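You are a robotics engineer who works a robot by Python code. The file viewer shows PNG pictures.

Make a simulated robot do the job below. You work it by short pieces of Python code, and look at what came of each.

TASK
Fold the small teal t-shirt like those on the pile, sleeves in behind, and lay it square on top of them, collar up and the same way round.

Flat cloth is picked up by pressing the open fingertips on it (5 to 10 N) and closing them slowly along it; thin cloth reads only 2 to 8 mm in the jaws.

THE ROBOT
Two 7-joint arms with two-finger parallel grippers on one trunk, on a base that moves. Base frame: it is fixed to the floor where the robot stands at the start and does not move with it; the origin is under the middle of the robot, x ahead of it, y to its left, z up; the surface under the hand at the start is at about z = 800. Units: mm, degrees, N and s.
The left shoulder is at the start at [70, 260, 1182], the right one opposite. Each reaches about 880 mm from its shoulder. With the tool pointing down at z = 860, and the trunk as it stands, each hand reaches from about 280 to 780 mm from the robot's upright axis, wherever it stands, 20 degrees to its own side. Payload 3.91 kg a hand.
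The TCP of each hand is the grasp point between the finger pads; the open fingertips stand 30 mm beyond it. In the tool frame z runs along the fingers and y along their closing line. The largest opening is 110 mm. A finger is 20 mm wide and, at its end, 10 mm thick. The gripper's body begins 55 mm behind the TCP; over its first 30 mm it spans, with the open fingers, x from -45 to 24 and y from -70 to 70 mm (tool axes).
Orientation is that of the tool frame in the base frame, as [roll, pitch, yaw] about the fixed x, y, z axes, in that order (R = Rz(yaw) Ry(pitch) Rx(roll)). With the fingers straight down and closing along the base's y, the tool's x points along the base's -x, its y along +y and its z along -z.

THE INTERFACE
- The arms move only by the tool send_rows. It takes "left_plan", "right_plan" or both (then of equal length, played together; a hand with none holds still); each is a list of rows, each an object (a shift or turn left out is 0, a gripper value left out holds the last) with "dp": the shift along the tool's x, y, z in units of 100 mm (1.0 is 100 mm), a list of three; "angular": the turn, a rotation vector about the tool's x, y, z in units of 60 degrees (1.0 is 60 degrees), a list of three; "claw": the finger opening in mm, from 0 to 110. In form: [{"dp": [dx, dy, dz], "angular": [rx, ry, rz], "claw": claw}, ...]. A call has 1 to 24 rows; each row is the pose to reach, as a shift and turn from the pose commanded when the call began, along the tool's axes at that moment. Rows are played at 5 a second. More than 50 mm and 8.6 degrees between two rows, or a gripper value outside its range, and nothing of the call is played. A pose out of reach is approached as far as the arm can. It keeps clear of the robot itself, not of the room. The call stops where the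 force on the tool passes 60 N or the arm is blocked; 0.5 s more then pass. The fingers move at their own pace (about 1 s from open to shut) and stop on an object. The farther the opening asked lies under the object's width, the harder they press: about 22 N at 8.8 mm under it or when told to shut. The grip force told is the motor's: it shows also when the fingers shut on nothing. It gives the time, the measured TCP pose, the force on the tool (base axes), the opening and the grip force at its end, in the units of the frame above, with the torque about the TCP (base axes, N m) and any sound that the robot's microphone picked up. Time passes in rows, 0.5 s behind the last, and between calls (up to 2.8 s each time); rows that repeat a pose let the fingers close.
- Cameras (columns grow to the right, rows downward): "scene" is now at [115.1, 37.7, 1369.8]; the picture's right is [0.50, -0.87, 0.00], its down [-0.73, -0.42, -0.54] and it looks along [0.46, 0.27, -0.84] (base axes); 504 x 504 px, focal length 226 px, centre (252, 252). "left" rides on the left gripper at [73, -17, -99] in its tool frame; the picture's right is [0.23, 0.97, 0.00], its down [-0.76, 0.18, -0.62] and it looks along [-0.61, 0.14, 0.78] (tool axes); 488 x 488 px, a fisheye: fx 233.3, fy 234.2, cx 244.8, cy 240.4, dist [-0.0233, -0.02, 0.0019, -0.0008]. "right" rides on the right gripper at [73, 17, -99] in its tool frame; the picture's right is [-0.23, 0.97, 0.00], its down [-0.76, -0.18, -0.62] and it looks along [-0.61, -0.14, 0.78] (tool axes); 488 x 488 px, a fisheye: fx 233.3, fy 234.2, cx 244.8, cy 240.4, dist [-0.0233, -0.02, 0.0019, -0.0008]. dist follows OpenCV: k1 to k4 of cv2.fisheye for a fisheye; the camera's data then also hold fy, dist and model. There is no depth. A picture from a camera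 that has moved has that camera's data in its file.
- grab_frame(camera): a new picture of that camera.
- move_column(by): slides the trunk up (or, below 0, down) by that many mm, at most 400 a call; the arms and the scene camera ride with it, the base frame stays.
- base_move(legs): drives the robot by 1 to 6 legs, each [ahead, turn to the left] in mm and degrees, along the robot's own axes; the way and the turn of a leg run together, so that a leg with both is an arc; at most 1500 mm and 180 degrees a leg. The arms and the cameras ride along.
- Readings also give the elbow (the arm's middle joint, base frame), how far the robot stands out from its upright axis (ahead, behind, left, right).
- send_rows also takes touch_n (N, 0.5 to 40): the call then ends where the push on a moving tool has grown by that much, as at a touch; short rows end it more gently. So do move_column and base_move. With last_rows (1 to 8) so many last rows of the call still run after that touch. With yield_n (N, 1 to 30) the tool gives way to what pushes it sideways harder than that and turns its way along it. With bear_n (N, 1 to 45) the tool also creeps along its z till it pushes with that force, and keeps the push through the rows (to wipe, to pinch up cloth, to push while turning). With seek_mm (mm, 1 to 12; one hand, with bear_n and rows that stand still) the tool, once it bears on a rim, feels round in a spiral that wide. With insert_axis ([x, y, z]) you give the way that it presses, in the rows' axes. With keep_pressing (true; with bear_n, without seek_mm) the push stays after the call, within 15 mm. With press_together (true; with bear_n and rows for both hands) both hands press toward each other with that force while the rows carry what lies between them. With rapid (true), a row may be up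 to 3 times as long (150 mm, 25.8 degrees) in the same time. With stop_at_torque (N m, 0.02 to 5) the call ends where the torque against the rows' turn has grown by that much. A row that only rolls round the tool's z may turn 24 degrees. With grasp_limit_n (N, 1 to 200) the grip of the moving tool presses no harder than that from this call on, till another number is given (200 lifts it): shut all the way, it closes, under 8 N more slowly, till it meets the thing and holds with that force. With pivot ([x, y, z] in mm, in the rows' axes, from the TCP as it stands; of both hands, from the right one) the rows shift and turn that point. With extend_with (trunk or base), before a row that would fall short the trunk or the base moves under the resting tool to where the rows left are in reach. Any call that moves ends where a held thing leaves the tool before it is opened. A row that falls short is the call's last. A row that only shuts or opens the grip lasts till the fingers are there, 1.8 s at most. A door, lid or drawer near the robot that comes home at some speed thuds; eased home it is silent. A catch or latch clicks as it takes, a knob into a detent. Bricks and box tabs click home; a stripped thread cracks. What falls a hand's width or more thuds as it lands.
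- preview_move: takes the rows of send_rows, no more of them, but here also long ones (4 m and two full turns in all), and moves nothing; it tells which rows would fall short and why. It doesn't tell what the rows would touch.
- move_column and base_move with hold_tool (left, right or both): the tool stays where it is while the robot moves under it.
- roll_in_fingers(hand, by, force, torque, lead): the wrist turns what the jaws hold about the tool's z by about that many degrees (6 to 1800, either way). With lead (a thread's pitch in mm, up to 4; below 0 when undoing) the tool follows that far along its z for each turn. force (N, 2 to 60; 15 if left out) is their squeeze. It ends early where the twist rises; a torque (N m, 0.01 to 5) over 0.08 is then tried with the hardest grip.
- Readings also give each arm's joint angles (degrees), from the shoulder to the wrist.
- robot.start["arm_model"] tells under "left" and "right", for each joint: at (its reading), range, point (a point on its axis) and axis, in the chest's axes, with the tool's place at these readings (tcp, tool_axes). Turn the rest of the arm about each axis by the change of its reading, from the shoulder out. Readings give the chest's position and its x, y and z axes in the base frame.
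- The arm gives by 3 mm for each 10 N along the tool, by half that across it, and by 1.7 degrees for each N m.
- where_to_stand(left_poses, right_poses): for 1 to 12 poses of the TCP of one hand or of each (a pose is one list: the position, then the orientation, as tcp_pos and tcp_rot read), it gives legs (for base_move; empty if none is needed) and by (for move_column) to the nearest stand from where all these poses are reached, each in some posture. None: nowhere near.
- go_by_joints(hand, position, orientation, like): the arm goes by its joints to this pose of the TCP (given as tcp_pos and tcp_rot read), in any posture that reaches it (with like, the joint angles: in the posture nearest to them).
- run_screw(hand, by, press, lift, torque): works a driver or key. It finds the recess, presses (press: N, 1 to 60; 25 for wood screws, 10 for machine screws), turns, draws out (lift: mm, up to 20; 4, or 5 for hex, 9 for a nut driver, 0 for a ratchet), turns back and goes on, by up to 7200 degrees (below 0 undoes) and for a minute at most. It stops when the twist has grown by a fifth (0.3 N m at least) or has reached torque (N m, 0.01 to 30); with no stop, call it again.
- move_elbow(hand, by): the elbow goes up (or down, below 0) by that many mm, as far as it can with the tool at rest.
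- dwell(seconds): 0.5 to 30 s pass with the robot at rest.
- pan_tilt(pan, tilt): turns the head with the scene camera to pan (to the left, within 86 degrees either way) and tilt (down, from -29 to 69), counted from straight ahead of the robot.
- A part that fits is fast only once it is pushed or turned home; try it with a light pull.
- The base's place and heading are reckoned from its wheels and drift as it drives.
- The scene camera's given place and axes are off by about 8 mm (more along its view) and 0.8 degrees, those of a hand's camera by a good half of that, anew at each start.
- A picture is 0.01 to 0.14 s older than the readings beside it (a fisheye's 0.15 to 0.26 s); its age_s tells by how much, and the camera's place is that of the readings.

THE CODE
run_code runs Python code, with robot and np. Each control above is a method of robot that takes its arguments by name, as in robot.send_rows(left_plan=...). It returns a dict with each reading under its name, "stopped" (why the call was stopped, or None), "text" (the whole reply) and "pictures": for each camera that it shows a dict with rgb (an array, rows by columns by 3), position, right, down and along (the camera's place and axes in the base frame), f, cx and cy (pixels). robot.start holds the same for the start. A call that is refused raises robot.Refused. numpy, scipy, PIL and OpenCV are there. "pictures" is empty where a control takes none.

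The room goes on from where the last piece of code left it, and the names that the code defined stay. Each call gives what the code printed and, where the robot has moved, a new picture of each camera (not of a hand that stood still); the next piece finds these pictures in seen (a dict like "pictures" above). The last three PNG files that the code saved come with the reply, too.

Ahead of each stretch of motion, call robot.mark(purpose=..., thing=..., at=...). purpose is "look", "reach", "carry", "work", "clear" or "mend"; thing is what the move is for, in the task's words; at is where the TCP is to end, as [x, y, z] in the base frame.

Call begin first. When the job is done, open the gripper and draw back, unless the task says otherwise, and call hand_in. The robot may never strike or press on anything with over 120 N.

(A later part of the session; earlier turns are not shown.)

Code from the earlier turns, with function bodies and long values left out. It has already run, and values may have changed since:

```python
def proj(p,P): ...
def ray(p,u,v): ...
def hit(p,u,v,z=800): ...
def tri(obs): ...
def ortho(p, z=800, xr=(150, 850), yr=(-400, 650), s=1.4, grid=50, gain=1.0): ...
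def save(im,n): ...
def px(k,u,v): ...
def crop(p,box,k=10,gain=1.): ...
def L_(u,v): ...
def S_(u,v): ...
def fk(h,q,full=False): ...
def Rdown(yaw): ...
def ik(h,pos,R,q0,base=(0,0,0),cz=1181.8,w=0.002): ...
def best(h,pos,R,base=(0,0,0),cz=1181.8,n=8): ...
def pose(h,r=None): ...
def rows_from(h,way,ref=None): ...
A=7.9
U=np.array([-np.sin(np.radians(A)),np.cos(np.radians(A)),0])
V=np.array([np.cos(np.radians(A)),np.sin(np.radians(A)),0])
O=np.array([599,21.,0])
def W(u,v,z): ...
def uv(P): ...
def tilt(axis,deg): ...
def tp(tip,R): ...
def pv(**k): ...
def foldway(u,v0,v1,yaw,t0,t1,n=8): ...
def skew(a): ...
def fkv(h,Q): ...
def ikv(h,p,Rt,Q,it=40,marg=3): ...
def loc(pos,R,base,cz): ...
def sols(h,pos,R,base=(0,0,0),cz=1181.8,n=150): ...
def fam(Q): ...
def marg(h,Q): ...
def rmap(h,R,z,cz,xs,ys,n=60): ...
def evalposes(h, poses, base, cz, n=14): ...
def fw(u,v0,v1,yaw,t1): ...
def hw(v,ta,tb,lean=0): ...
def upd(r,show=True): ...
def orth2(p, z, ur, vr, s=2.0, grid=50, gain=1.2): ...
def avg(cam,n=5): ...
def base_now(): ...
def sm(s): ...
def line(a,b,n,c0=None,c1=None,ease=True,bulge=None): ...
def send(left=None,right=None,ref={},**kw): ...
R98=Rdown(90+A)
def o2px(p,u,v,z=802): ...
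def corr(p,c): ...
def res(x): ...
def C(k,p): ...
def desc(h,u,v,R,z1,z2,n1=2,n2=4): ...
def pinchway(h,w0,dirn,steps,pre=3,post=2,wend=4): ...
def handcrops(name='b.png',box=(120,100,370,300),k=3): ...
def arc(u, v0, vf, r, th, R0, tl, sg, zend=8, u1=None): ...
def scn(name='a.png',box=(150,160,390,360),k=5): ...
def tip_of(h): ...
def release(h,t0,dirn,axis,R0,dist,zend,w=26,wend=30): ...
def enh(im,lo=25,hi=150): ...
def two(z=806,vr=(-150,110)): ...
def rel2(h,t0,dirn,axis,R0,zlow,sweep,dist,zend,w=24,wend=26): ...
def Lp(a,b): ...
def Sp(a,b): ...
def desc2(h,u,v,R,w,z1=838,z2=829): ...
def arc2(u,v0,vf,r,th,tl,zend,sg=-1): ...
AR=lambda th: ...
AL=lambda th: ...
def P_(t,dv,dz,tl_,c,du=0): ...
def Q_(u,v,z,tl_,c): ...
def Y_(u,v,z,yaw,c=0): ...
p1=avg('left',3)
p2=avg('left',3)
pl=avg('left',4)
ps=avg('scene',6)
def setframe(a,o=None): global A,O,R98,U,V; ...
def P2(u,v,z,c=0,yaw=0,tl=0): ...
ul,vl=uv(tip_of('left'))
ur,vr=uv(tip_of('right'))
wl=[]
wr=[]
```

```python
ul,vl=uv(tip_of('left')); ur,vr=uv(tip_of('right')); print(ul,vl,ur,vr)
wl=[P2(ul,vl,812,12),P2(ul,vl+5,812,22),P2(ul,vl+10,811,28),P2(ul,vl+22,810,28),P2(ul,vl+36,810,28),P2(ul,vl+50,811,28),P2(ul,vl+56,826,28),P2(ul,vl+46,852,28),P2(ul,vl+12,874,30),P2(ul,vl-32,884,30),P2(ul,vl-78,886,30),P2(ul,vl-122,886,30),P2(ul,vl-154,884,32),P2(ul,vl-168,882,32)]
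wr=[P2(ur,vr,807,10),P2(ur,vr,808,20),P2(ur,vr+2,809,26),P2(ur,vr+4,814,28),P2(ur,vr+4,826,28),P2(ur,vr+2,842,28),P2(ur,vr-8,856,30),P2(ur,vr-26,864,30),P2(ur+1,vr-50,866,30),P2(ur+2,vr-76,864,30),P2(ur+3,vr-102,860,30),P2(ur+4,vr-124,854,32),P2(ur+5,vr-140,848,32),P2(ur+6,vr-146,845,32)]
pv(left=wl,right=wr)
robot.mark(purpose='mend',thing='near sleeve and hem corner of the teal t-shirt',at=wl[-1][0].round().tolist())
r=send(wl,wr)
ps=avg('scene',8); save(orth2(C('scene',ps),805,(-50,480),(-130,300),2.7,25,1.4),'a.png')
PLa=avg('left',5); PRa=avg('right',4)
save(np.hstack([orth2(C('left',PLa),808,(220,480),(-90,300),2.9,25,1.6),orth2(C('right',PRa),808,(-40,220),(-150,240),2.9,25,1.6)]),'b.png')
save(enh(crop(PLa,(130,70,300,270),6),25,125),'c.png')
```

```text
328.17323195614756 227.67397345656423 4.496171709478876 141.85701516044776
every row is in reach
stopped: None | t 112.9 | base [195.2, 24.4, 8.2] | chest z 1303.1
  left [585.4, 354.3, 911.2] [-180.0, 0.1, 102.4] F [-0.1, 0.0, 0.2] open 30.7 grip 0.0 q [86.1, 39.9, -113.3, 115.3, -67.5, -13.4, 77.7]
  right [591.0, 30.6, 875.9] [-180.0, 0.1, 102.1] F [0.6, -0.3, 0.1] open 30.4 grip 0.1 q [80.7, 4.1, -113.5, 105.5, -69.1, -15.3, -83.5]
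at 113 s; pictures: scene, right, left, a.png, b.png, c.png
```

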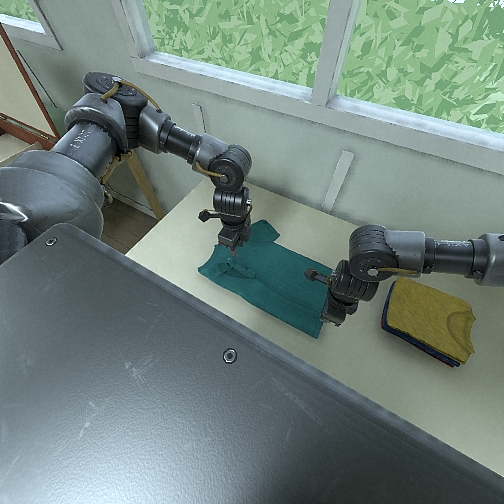

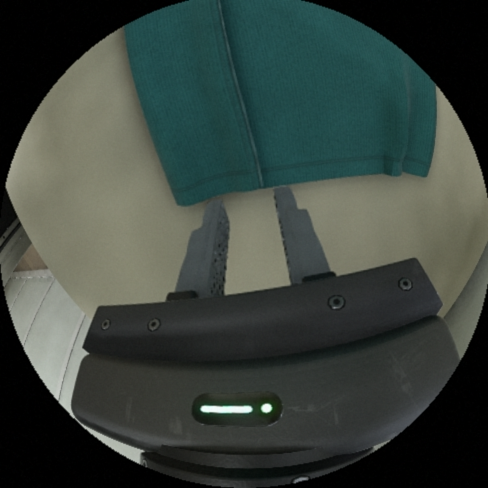

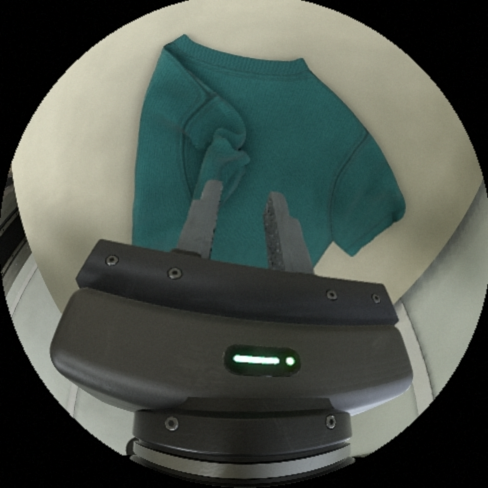

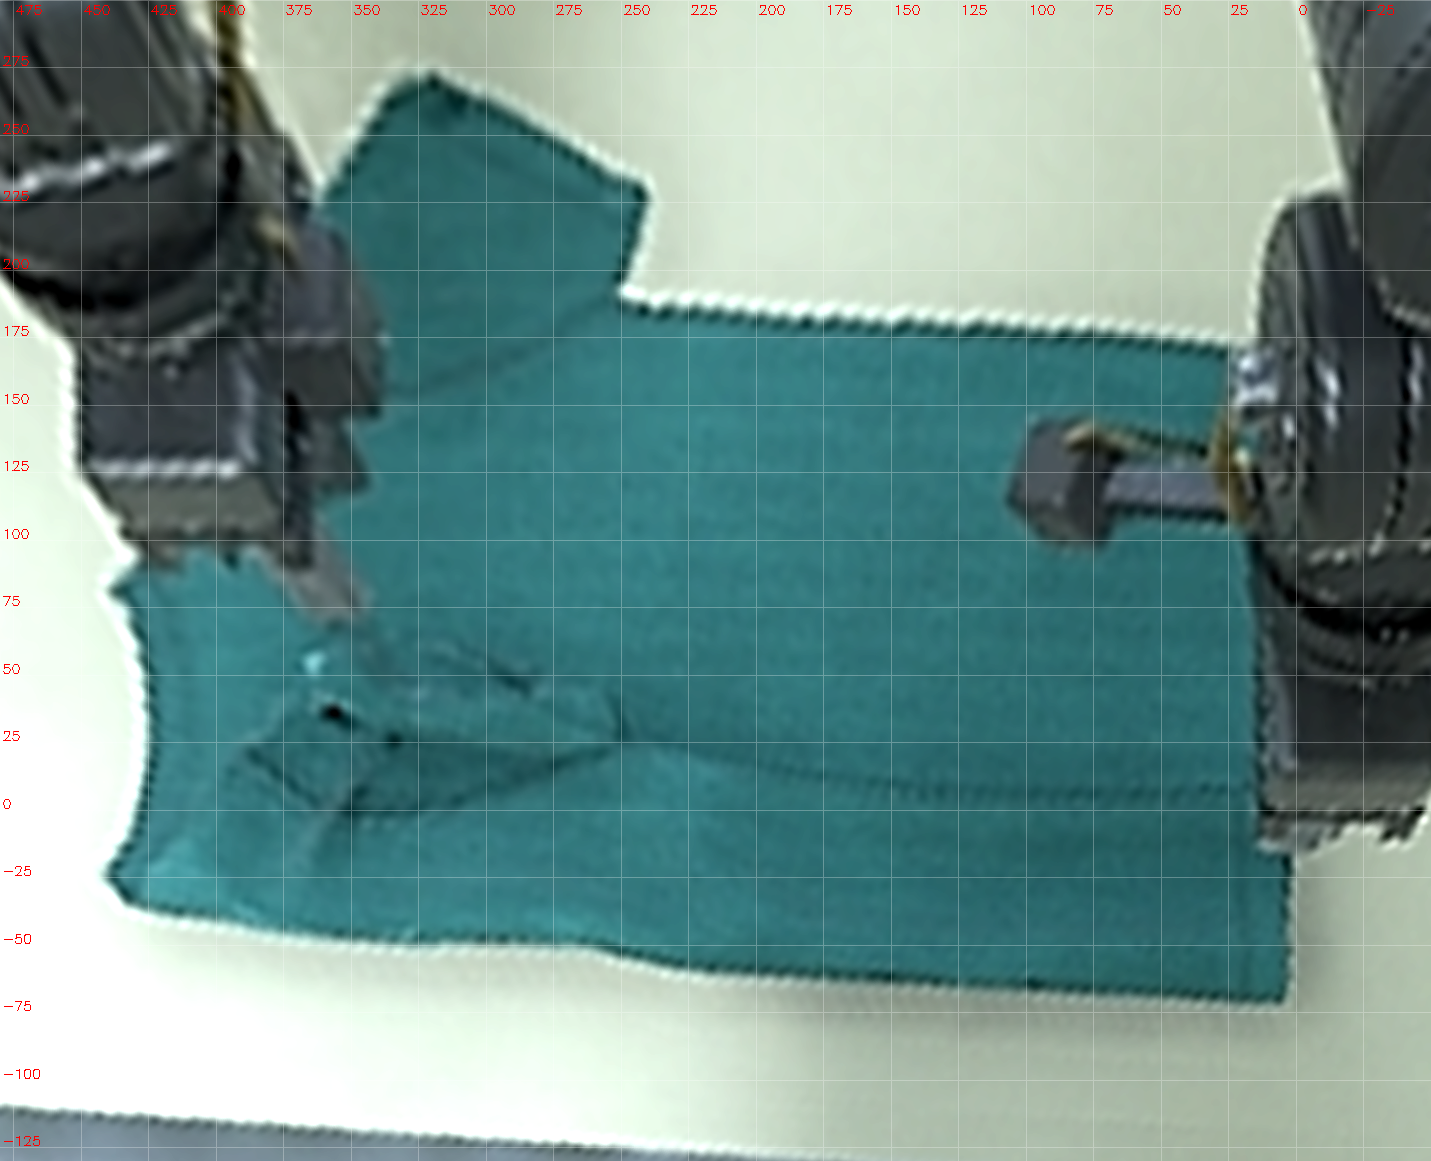

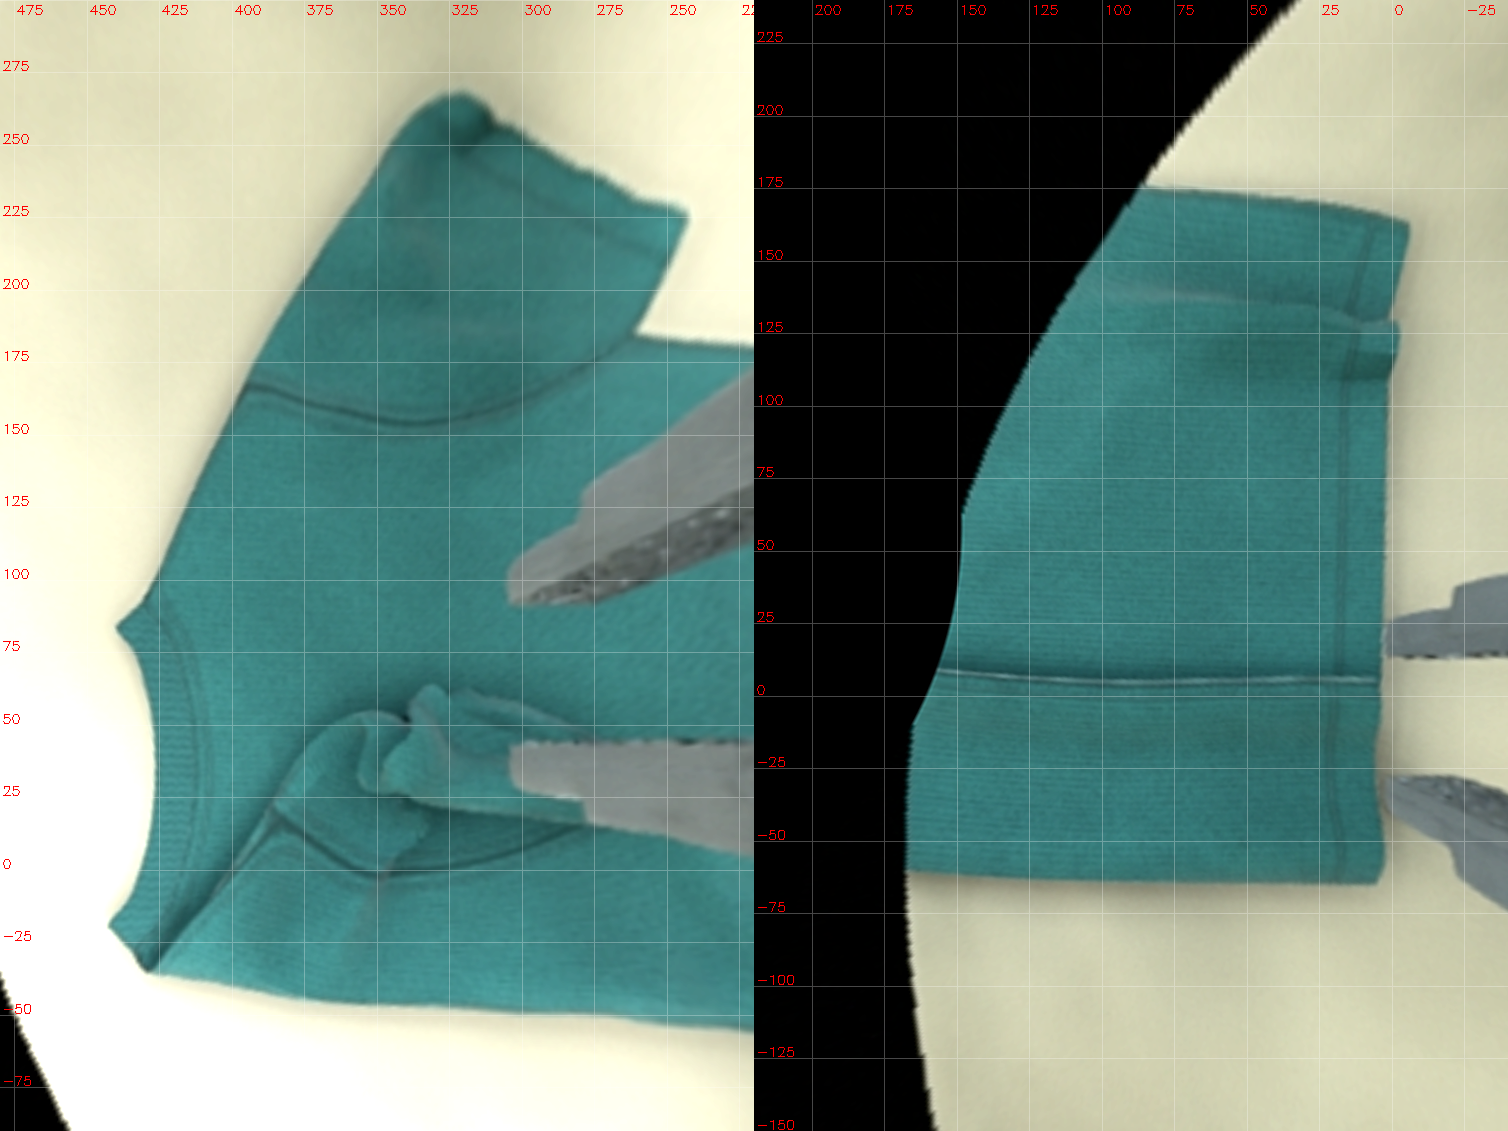

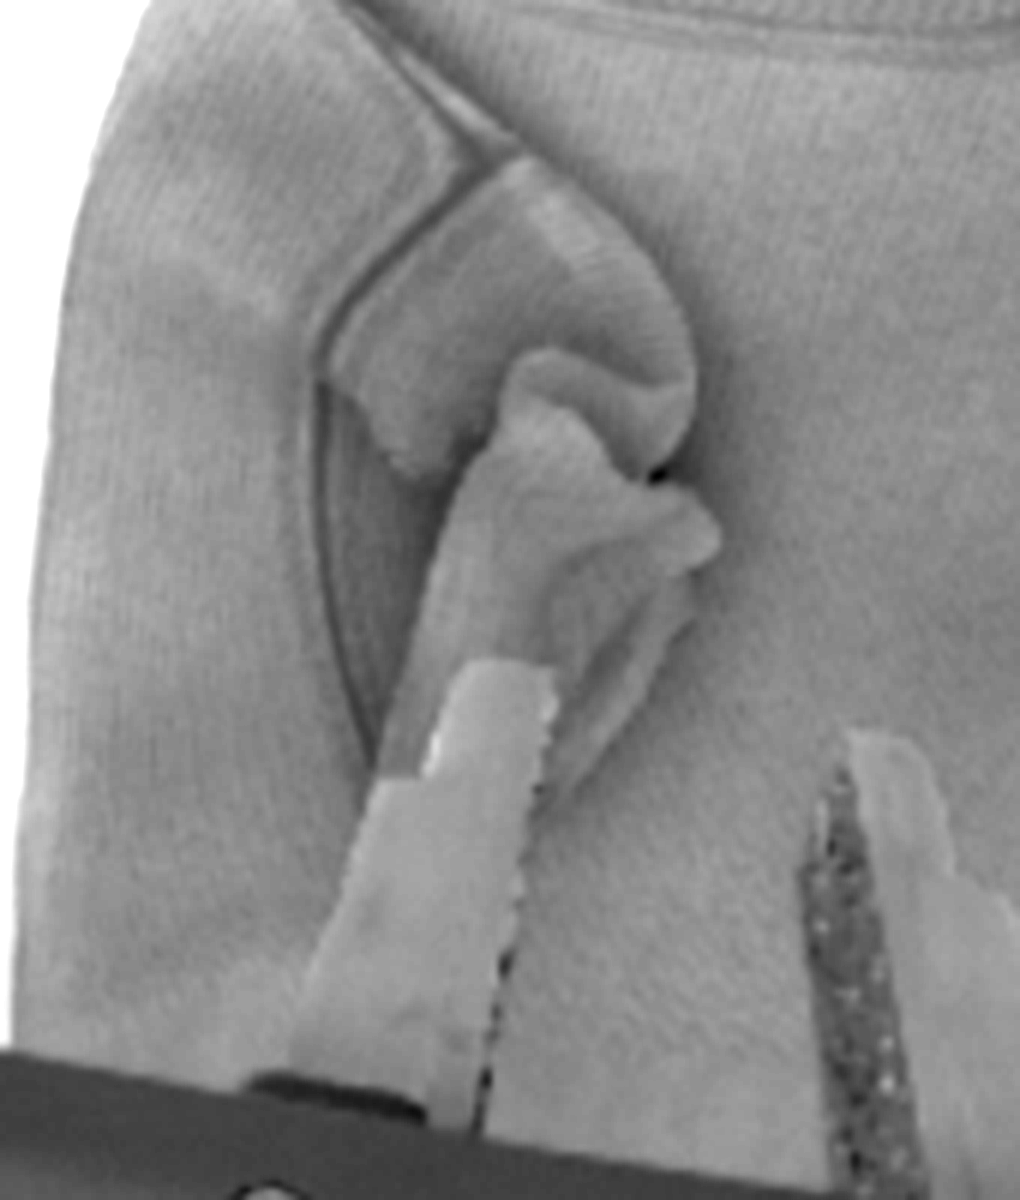

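```python
wl=[P2(328,58,860,30),P2(328,57,835,30),P2(328,57,815,30),P2(328,57,807,30),P2(328,57,806,30)]
wr=[P2(14,-2,834,30),P2(16,-1,822,30),P2(16,-1,812,30),P2(16,-1,808,30),P2(16,-1,807.5,30)]
r=send(wl,wr)
h1=[avg(k,2) for k in ('left','right')]
cs_=(24,18,12,6,0,0)
r=send([P2(328,57-(30-max(c,4))/2,806,c) for c in cs_],[P2(16,-1-(30-max(c,4))/2,807.5,c) for c in cs_])
h2=[avg(k,2) for k in ('left','right')]
save(np.vstack([np.hstack([enh(crop(p,(150,100,330,260),4),25,125) for p in hh]) for hh in (h1,h2)]),'a.png')
```

```text
stopped: None | t 114.2 | base [195.2, 24.4, 8.2] | chest z 1305.0
  left [584.2, 353.3, 836.8] [-179.9, 0.1, 102.3] F [0.1, 0.3, 4.5] open 30.6 grip 0.1 q [77.0, 37.5, -115.6, 105.6, -59.8, -18.4, 69.7]
  right [592.2, 36.0, 837.5] [-179.7, -0.2, 102.1] F [0.3, -0.1, 0.5] open 30.4 grip 0.0 q [76.2, 3.1, -115.7, 98.9, -65.5, -17.3, -89.0]
stopped: None | t 115.4 | base [195.2, 24.4, 8.2] | chest z 1304.9
  left [571.9, 350.2, 836.9] [179.9, 0.1, 102.3] F [1.1, 0.3, 4.3] open 3.4 grip 21.2 q [76.5, 38.1, -115.7, 108.3, -60.1, -20.4, 71.4]
  right [580.6, 33.5, 837.6] [-180.0, 0.2, 102.4] F [0.4, -0.4, 1.1] open 2.6 grip 21.6 q [75.9, 2.7, -116.0, 101.1, -66.5, -18.8, -86.6]
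at 115 s; pictures: scene, right, left, a.png
```

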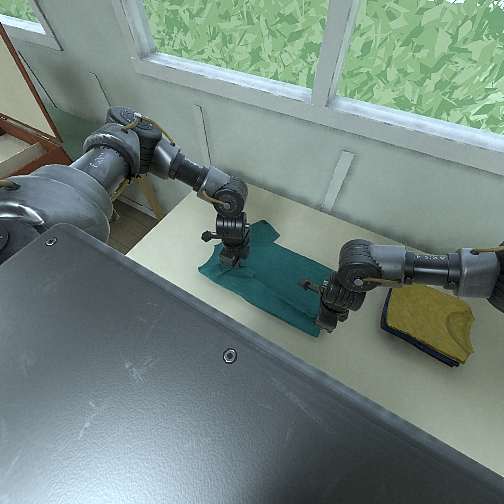

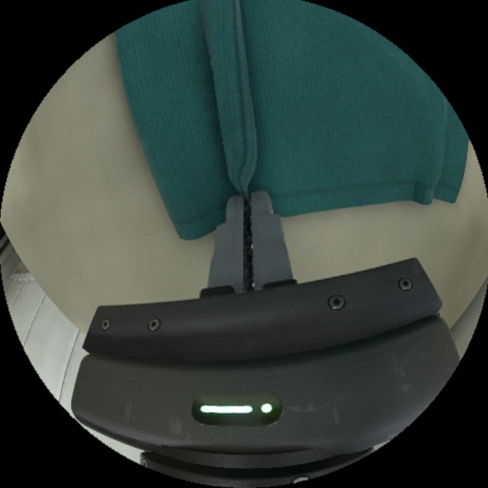

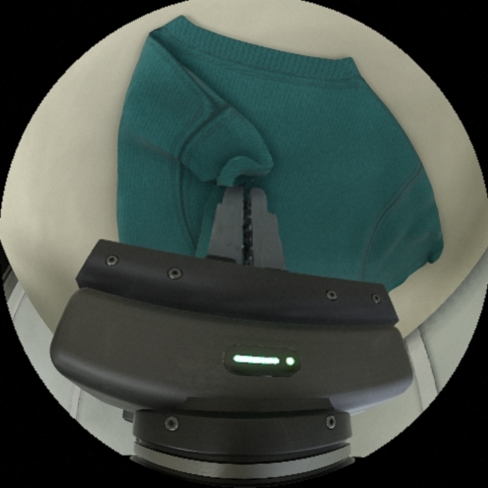

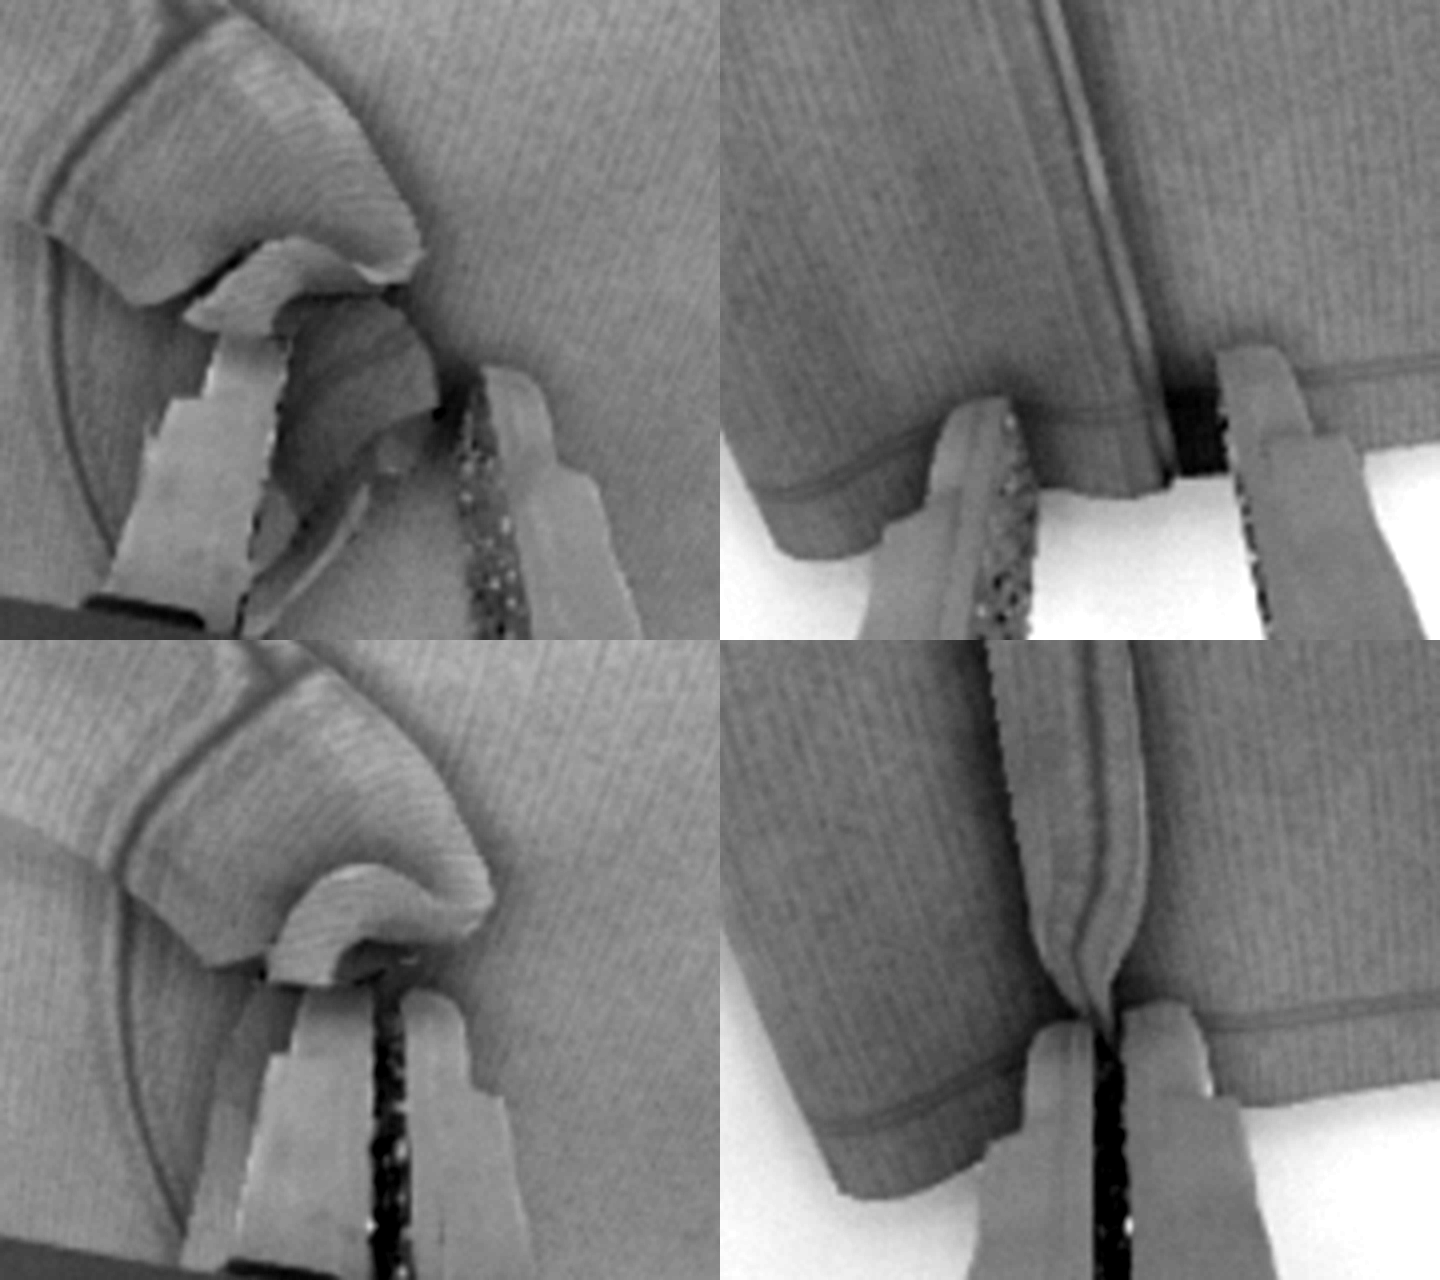

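```python
setframe(9.3,W(0,9,0))
ul,vl=uv(tip_of('left')); ur,vr=uv(tip_of('right')); print(ul,vl,ur,vr)
LP=[(vl,814),(vl-3,832),(vl-10,854),(-8,878),(-28,901),(-52,920),(-78,932),(-100,936),(-114,934)]
RP=[(vr,809),(vr-2,814),(vr-6,821),(-38,829),(-50,837),(-64,843),(-80,847),(-94,849),(-101,848)]
wl=[P2(ul,v,z,0,yaw=3*(1-i/8),tl=12*i/8) for i,(v,z) in enumerate(LP)]
wr=[P2(ur,v,z,0,yaw=3*(1-i/8),tl=0) for i,(v,z) in enumerate(RP)]
pv(left=wl,right=wr)
robot.mark(purpose='mend',thing='near side fold of the teal t-shirt',at=wl[-1][0].round().tolist())
r=send(wl,wr)
scn(box=(160,200,400,400)); two(z=803,vr=(-170,90))
```

```text
328.6986168649143 19.52214514982347 14.700439643148398 -23.121505544636165
every row is in reach
stopped: None | t 117.7 | base [195.2, 24.4, 8.2] | chest z 1307.7
  left [444.5, 330.0, 962.1] [-168.0, -0.3, 99.1] F [0.1, -0.3, -0.2] open 3.4 grip 21.3 q [91.5, 40.6, -118.0, 141.0, -70.0, -7.9, 97.5]
  right [503.6, 21.0, 877.7] [-179.8, -0.1, 99.2] F [0.6, -0.2, 0.1] open 2.6 grip 22.2 q [79.7, -2.0, -118.7, 119.1, -69.5, -22.4, -61.6]
at 118 s; pictures: scene, right, left, a.png, b.png
```

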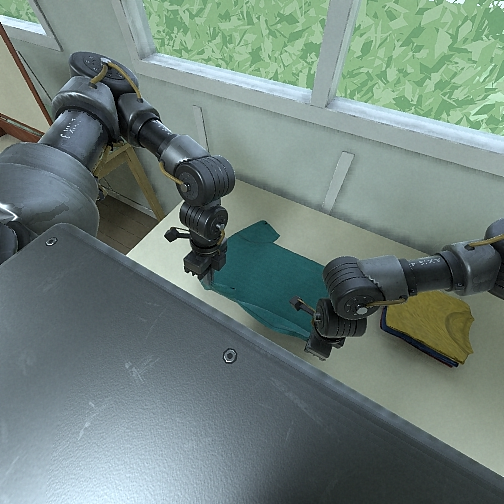

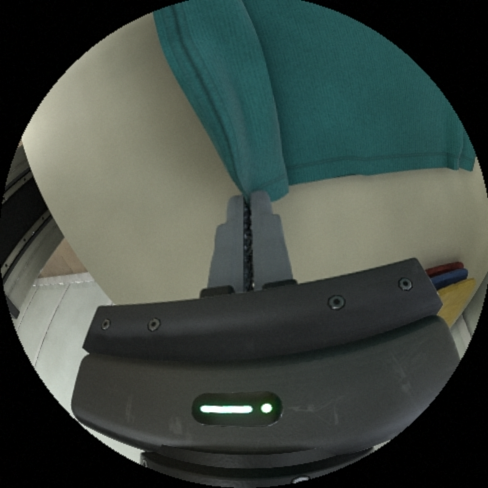

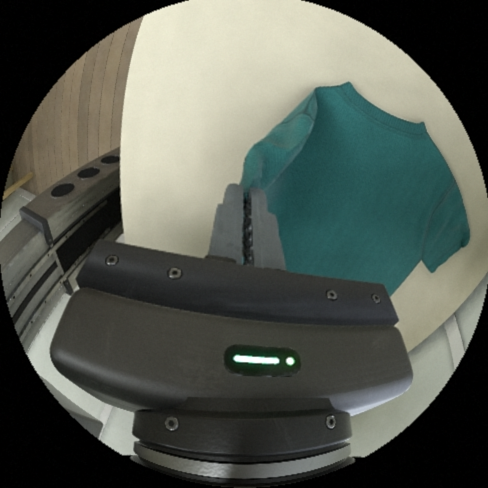

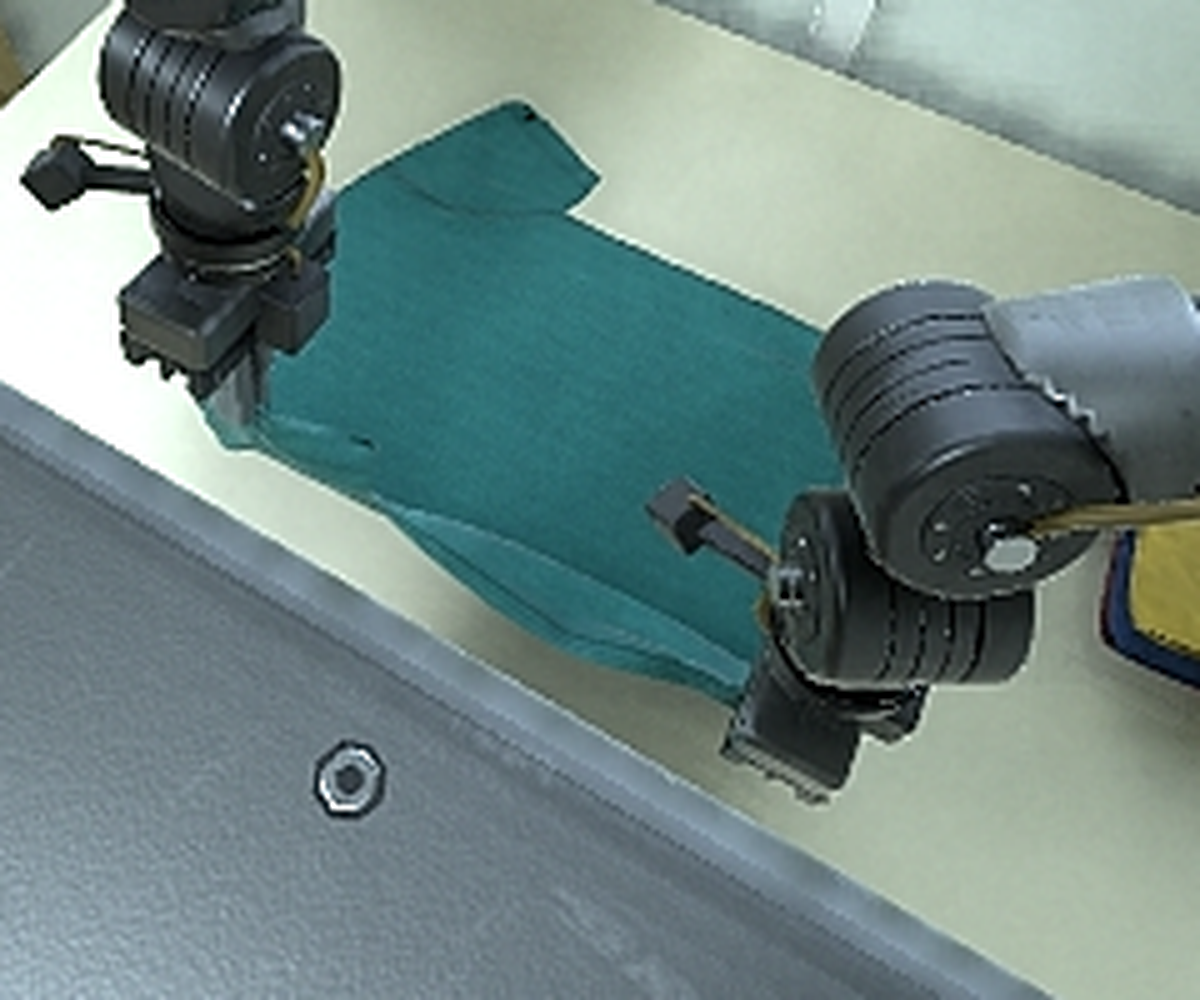

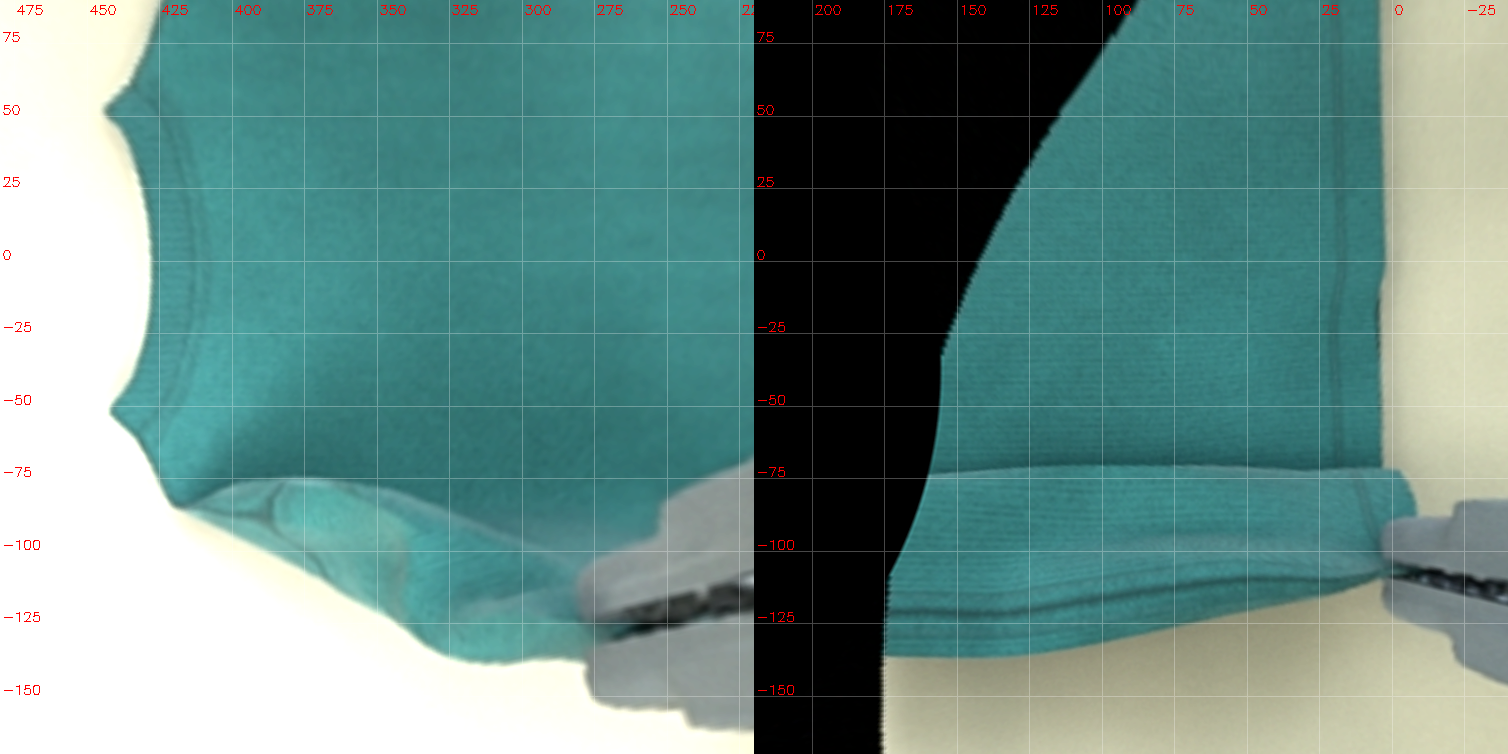

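```python
wl=[];wr=[]
for t in (90,102,114,126,138,150,161,170,176):
    a=np.radians(t); k=1-.07*np.sin(2*a)**2; s=(t-80)/96
    rl=126-12*s
    wl.append(P2(ul+2*s,-99-rl*k*np.cos(a),804+rl*k*np.sin(a),0,tl=12+6*s))
    wr.append(P2(ur-2*s,-92-45*k*np.cos(a),804+5*s+43*k*np.sin(a),0,tl=18*s))
r=send(wl,wr)
scn(box=(160,200,400,400)); two(z=807,vr=(-130,130))
save(orth2(C('scene',avg('scene',5)),805,(-50,480),(-130,280),2.7,25,1.4),'c.png')
```

```text
stopped: None | t 120.7 | base [195.2, 24.4, 8.2] | chest z 1304.2
  left [576.5, 352.2, 840.1] [-162.3, -0.1, 99.4] F [0.0, -0.3, -0.2] open 3.4 grip 21.7 q [80.7, 31.2, -120.9, 93.9, -62.9, 5.6, 63.3]
  right [566.6, 28.8, 840.4] [-162.5, 0.0, 99.4] F [0.4, -0.2, -0.3] open 2.6 grip 22.2 q [77.3, 2.9, -117.1, 93.0, -63.4, 3.4, -91.5]
at 121 s; pictures: scene, right, left, a.png, b.png, c.png
```

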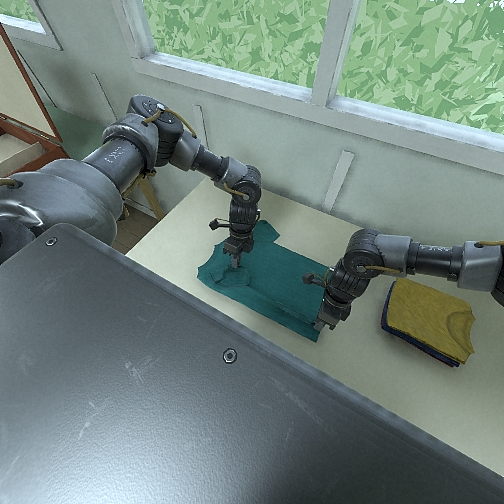

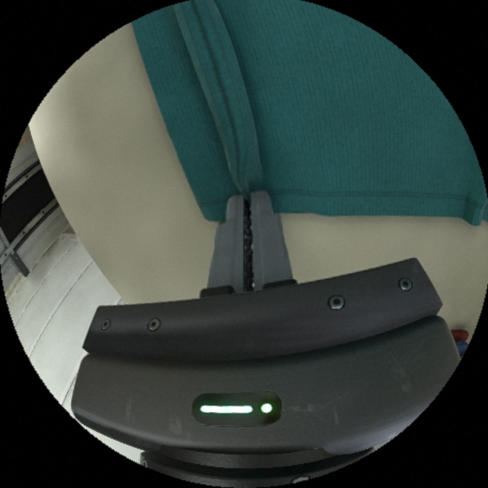

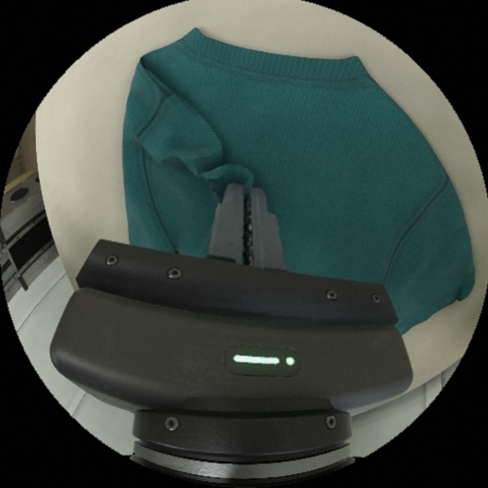

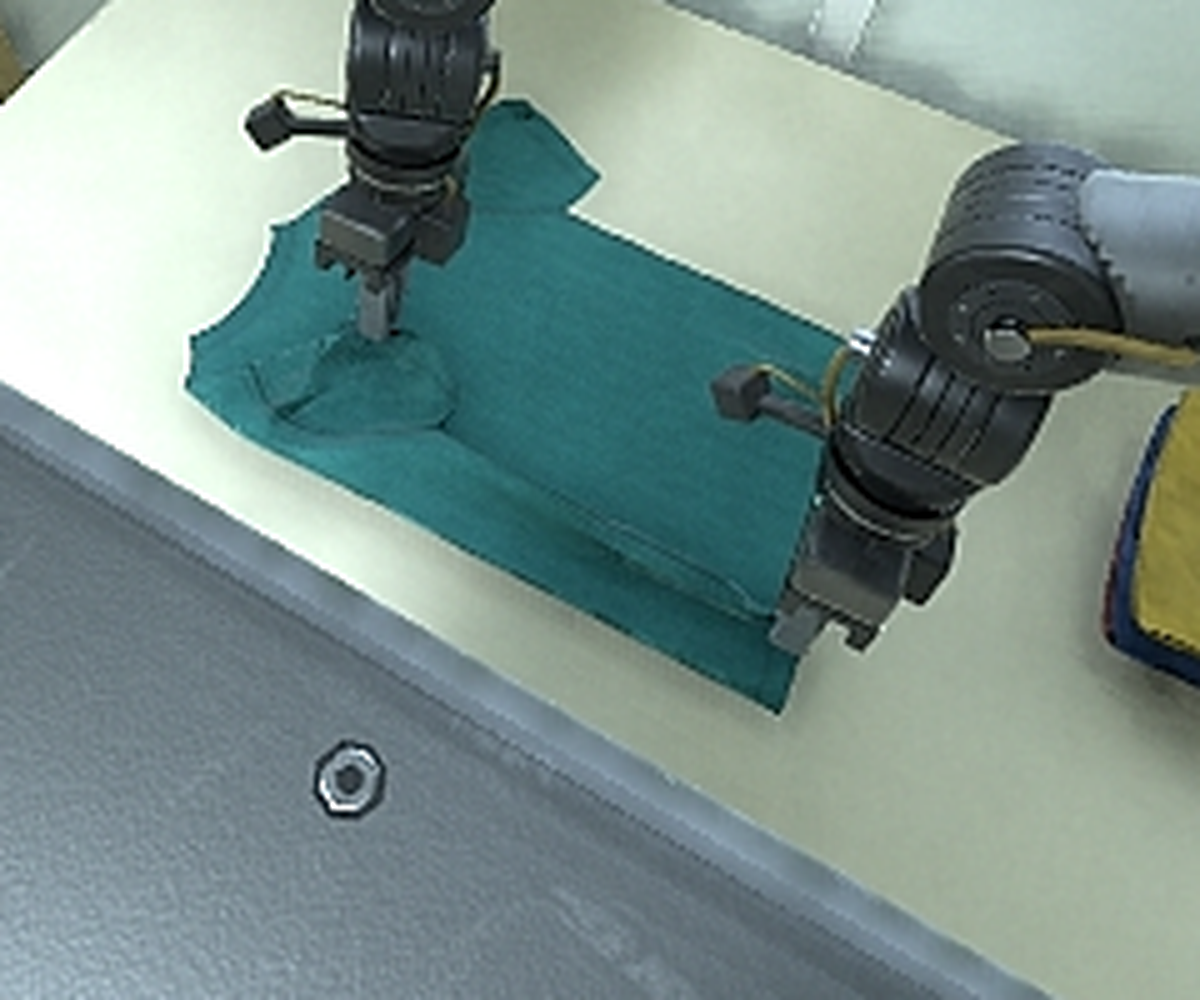

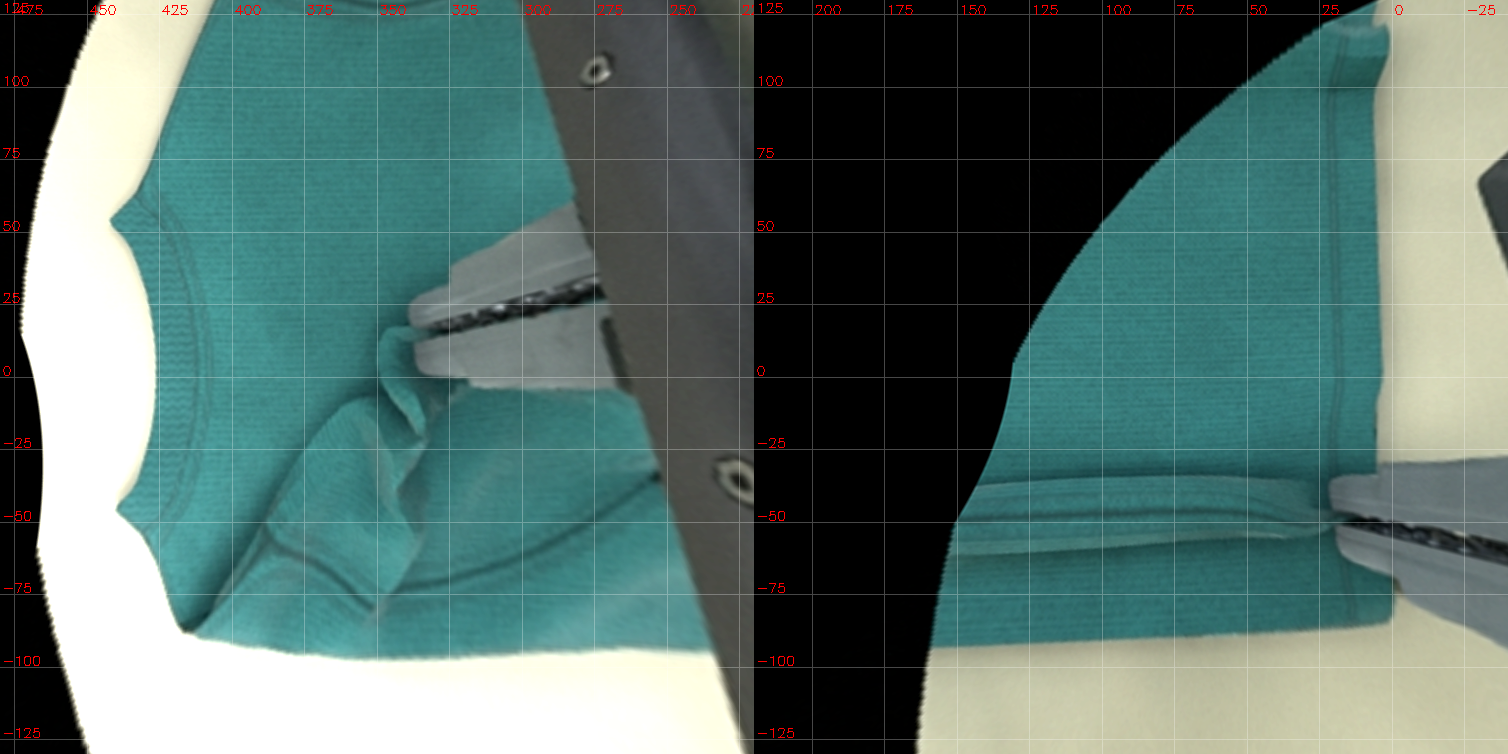

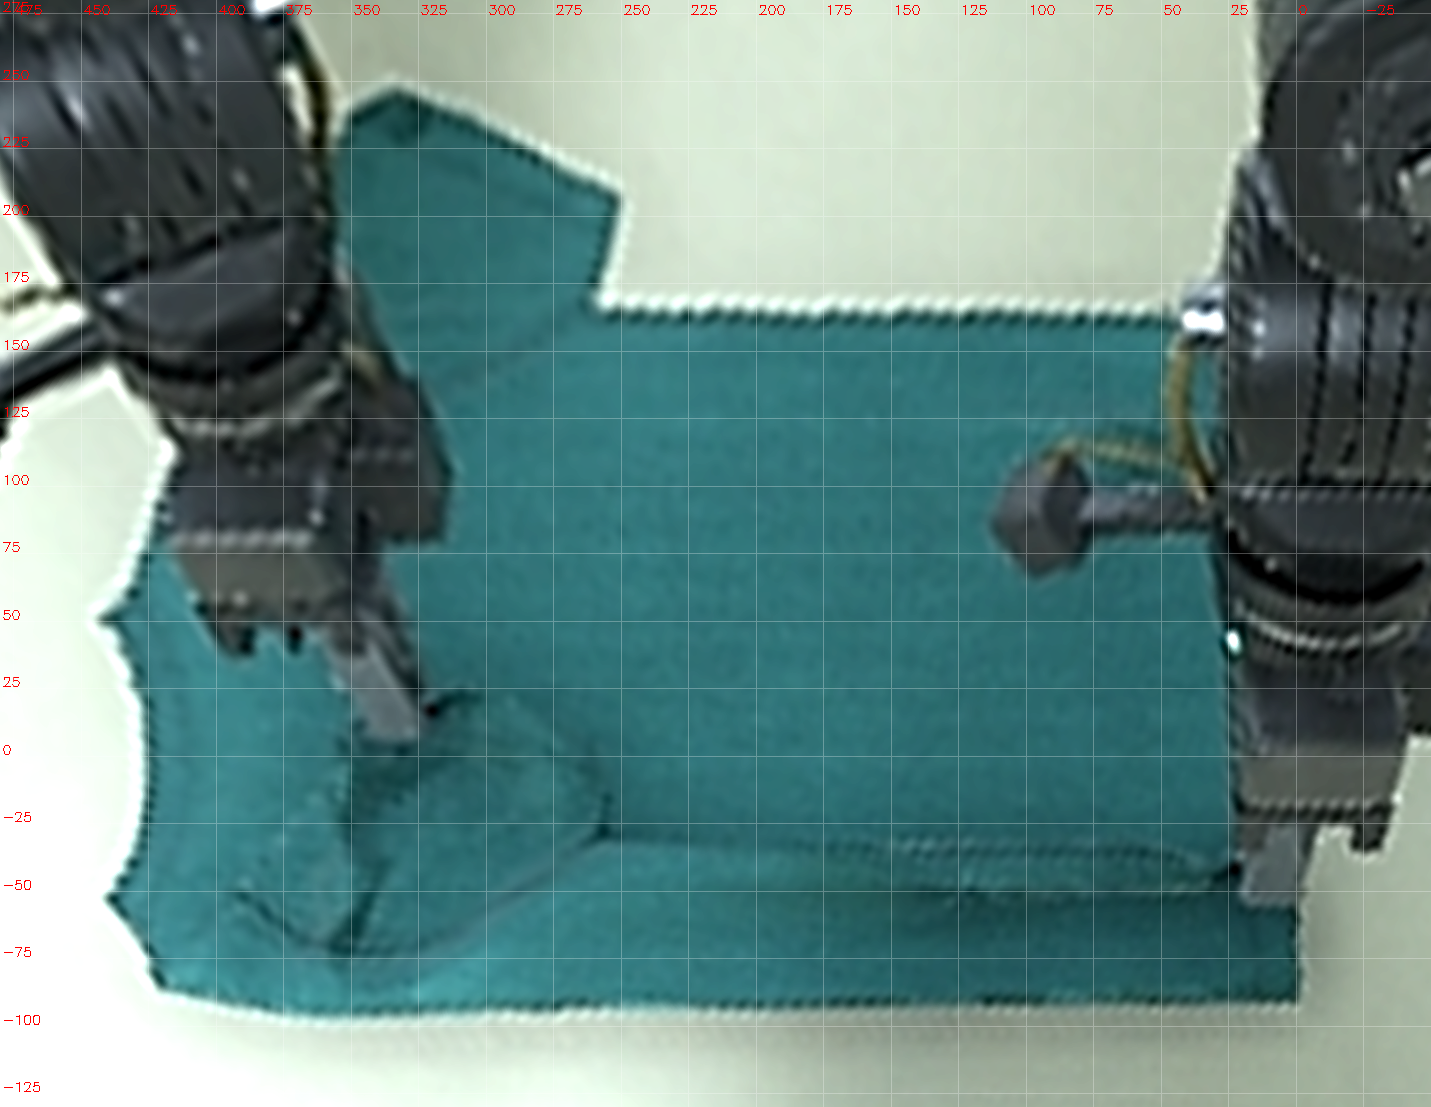

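```python
ul,vl=uv(tip_of('left')); ur,vr=uv(tip_of('right')); print(ul,vl,ur,vr)
def seq(u,v,L): return [P2(u+du,v+dv,z,c,tl=tl) for du,dv,z,c,tl in L]
wl=seq(ul,vl,[(0,2,813,12,17),(0,6,813,22,14),(0,10,812,24,10),(0,19,811.5,24,6),(0,30,811.5,24,2),(0,42,813,24,0),(0,60,826,26,0),(0,90,846,28,0),(1,130,858,28,0),(2,170,858,28,0),(3,204,850,28,0),(3,220,842,28,0)])
wr=seq(ur,vr,[(0,2,813,12,17),(0,6,814,22,14),(0,10,814,24,10),(0,15,813,24,6),(0,21,813,24,2),(0,30,815,24,0),(0,48,826,26,0),(0,78,842,28,0),(0,116,850,28,0),(0,152,848,28,0),(0,182,842,28,0),(0,195,836,28,0)])
pv(left=wl,right=wr)
robot.mark(purpose='reach',thing='far sleeve and hem corner of the teal t-shirt',at=wl[-1][0].round().tolist())
r=send(wl,wr)
save(orth2(C('scene',avg('scene',6)),805,(-50,480),(-130,280),2.7,25,1.4),'a.png')
PLb=avg('left',5); PRb=avg('right',4)
save(np.hstack([orth2(C('left',PLa),805,(260,400),(170,290),3.6,25,1.6),orth2(C('left',PLb),805,(260,400),(170,290),3.6,25,1.6),orth2(C('right',PRb),803,(-30,110),(80,200),3.6,25,1.6)]),'b.png')
save(np.hstack([enh(crop(p,(170,110,330,260),5),25,125) for p in (PLb,PRb)]),'c.png')
```

```text
330.0124604432188 15.208795700385197 12.41349266387631 -46.72384688716754
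every row is in reach
stopped: None | t 123.9 | base [195.2, 24.4, 8.2] | chest z 1305.4
  left [784.0, 388.7, 871.5] [-179.5, 0.1, 99.2] F [-0.4, -0.1, -0.1] open 27.8 grip 0.0 q [83.8, 17.7, -122.9, 53.8, -57.9, 15.1, 43.1]
  right [750.0, 58.8, 866.1] [-179.6, -0.2, 99.5] F [0.7, 0.2, -0.1] open 27.8 grip 0.0 q [83.3, -2.3, -120.2, 65.8, -59.9, 6.0, -110.0]
at 124 s; pictures: scene, right, left, a.png, b.png, c.png
```

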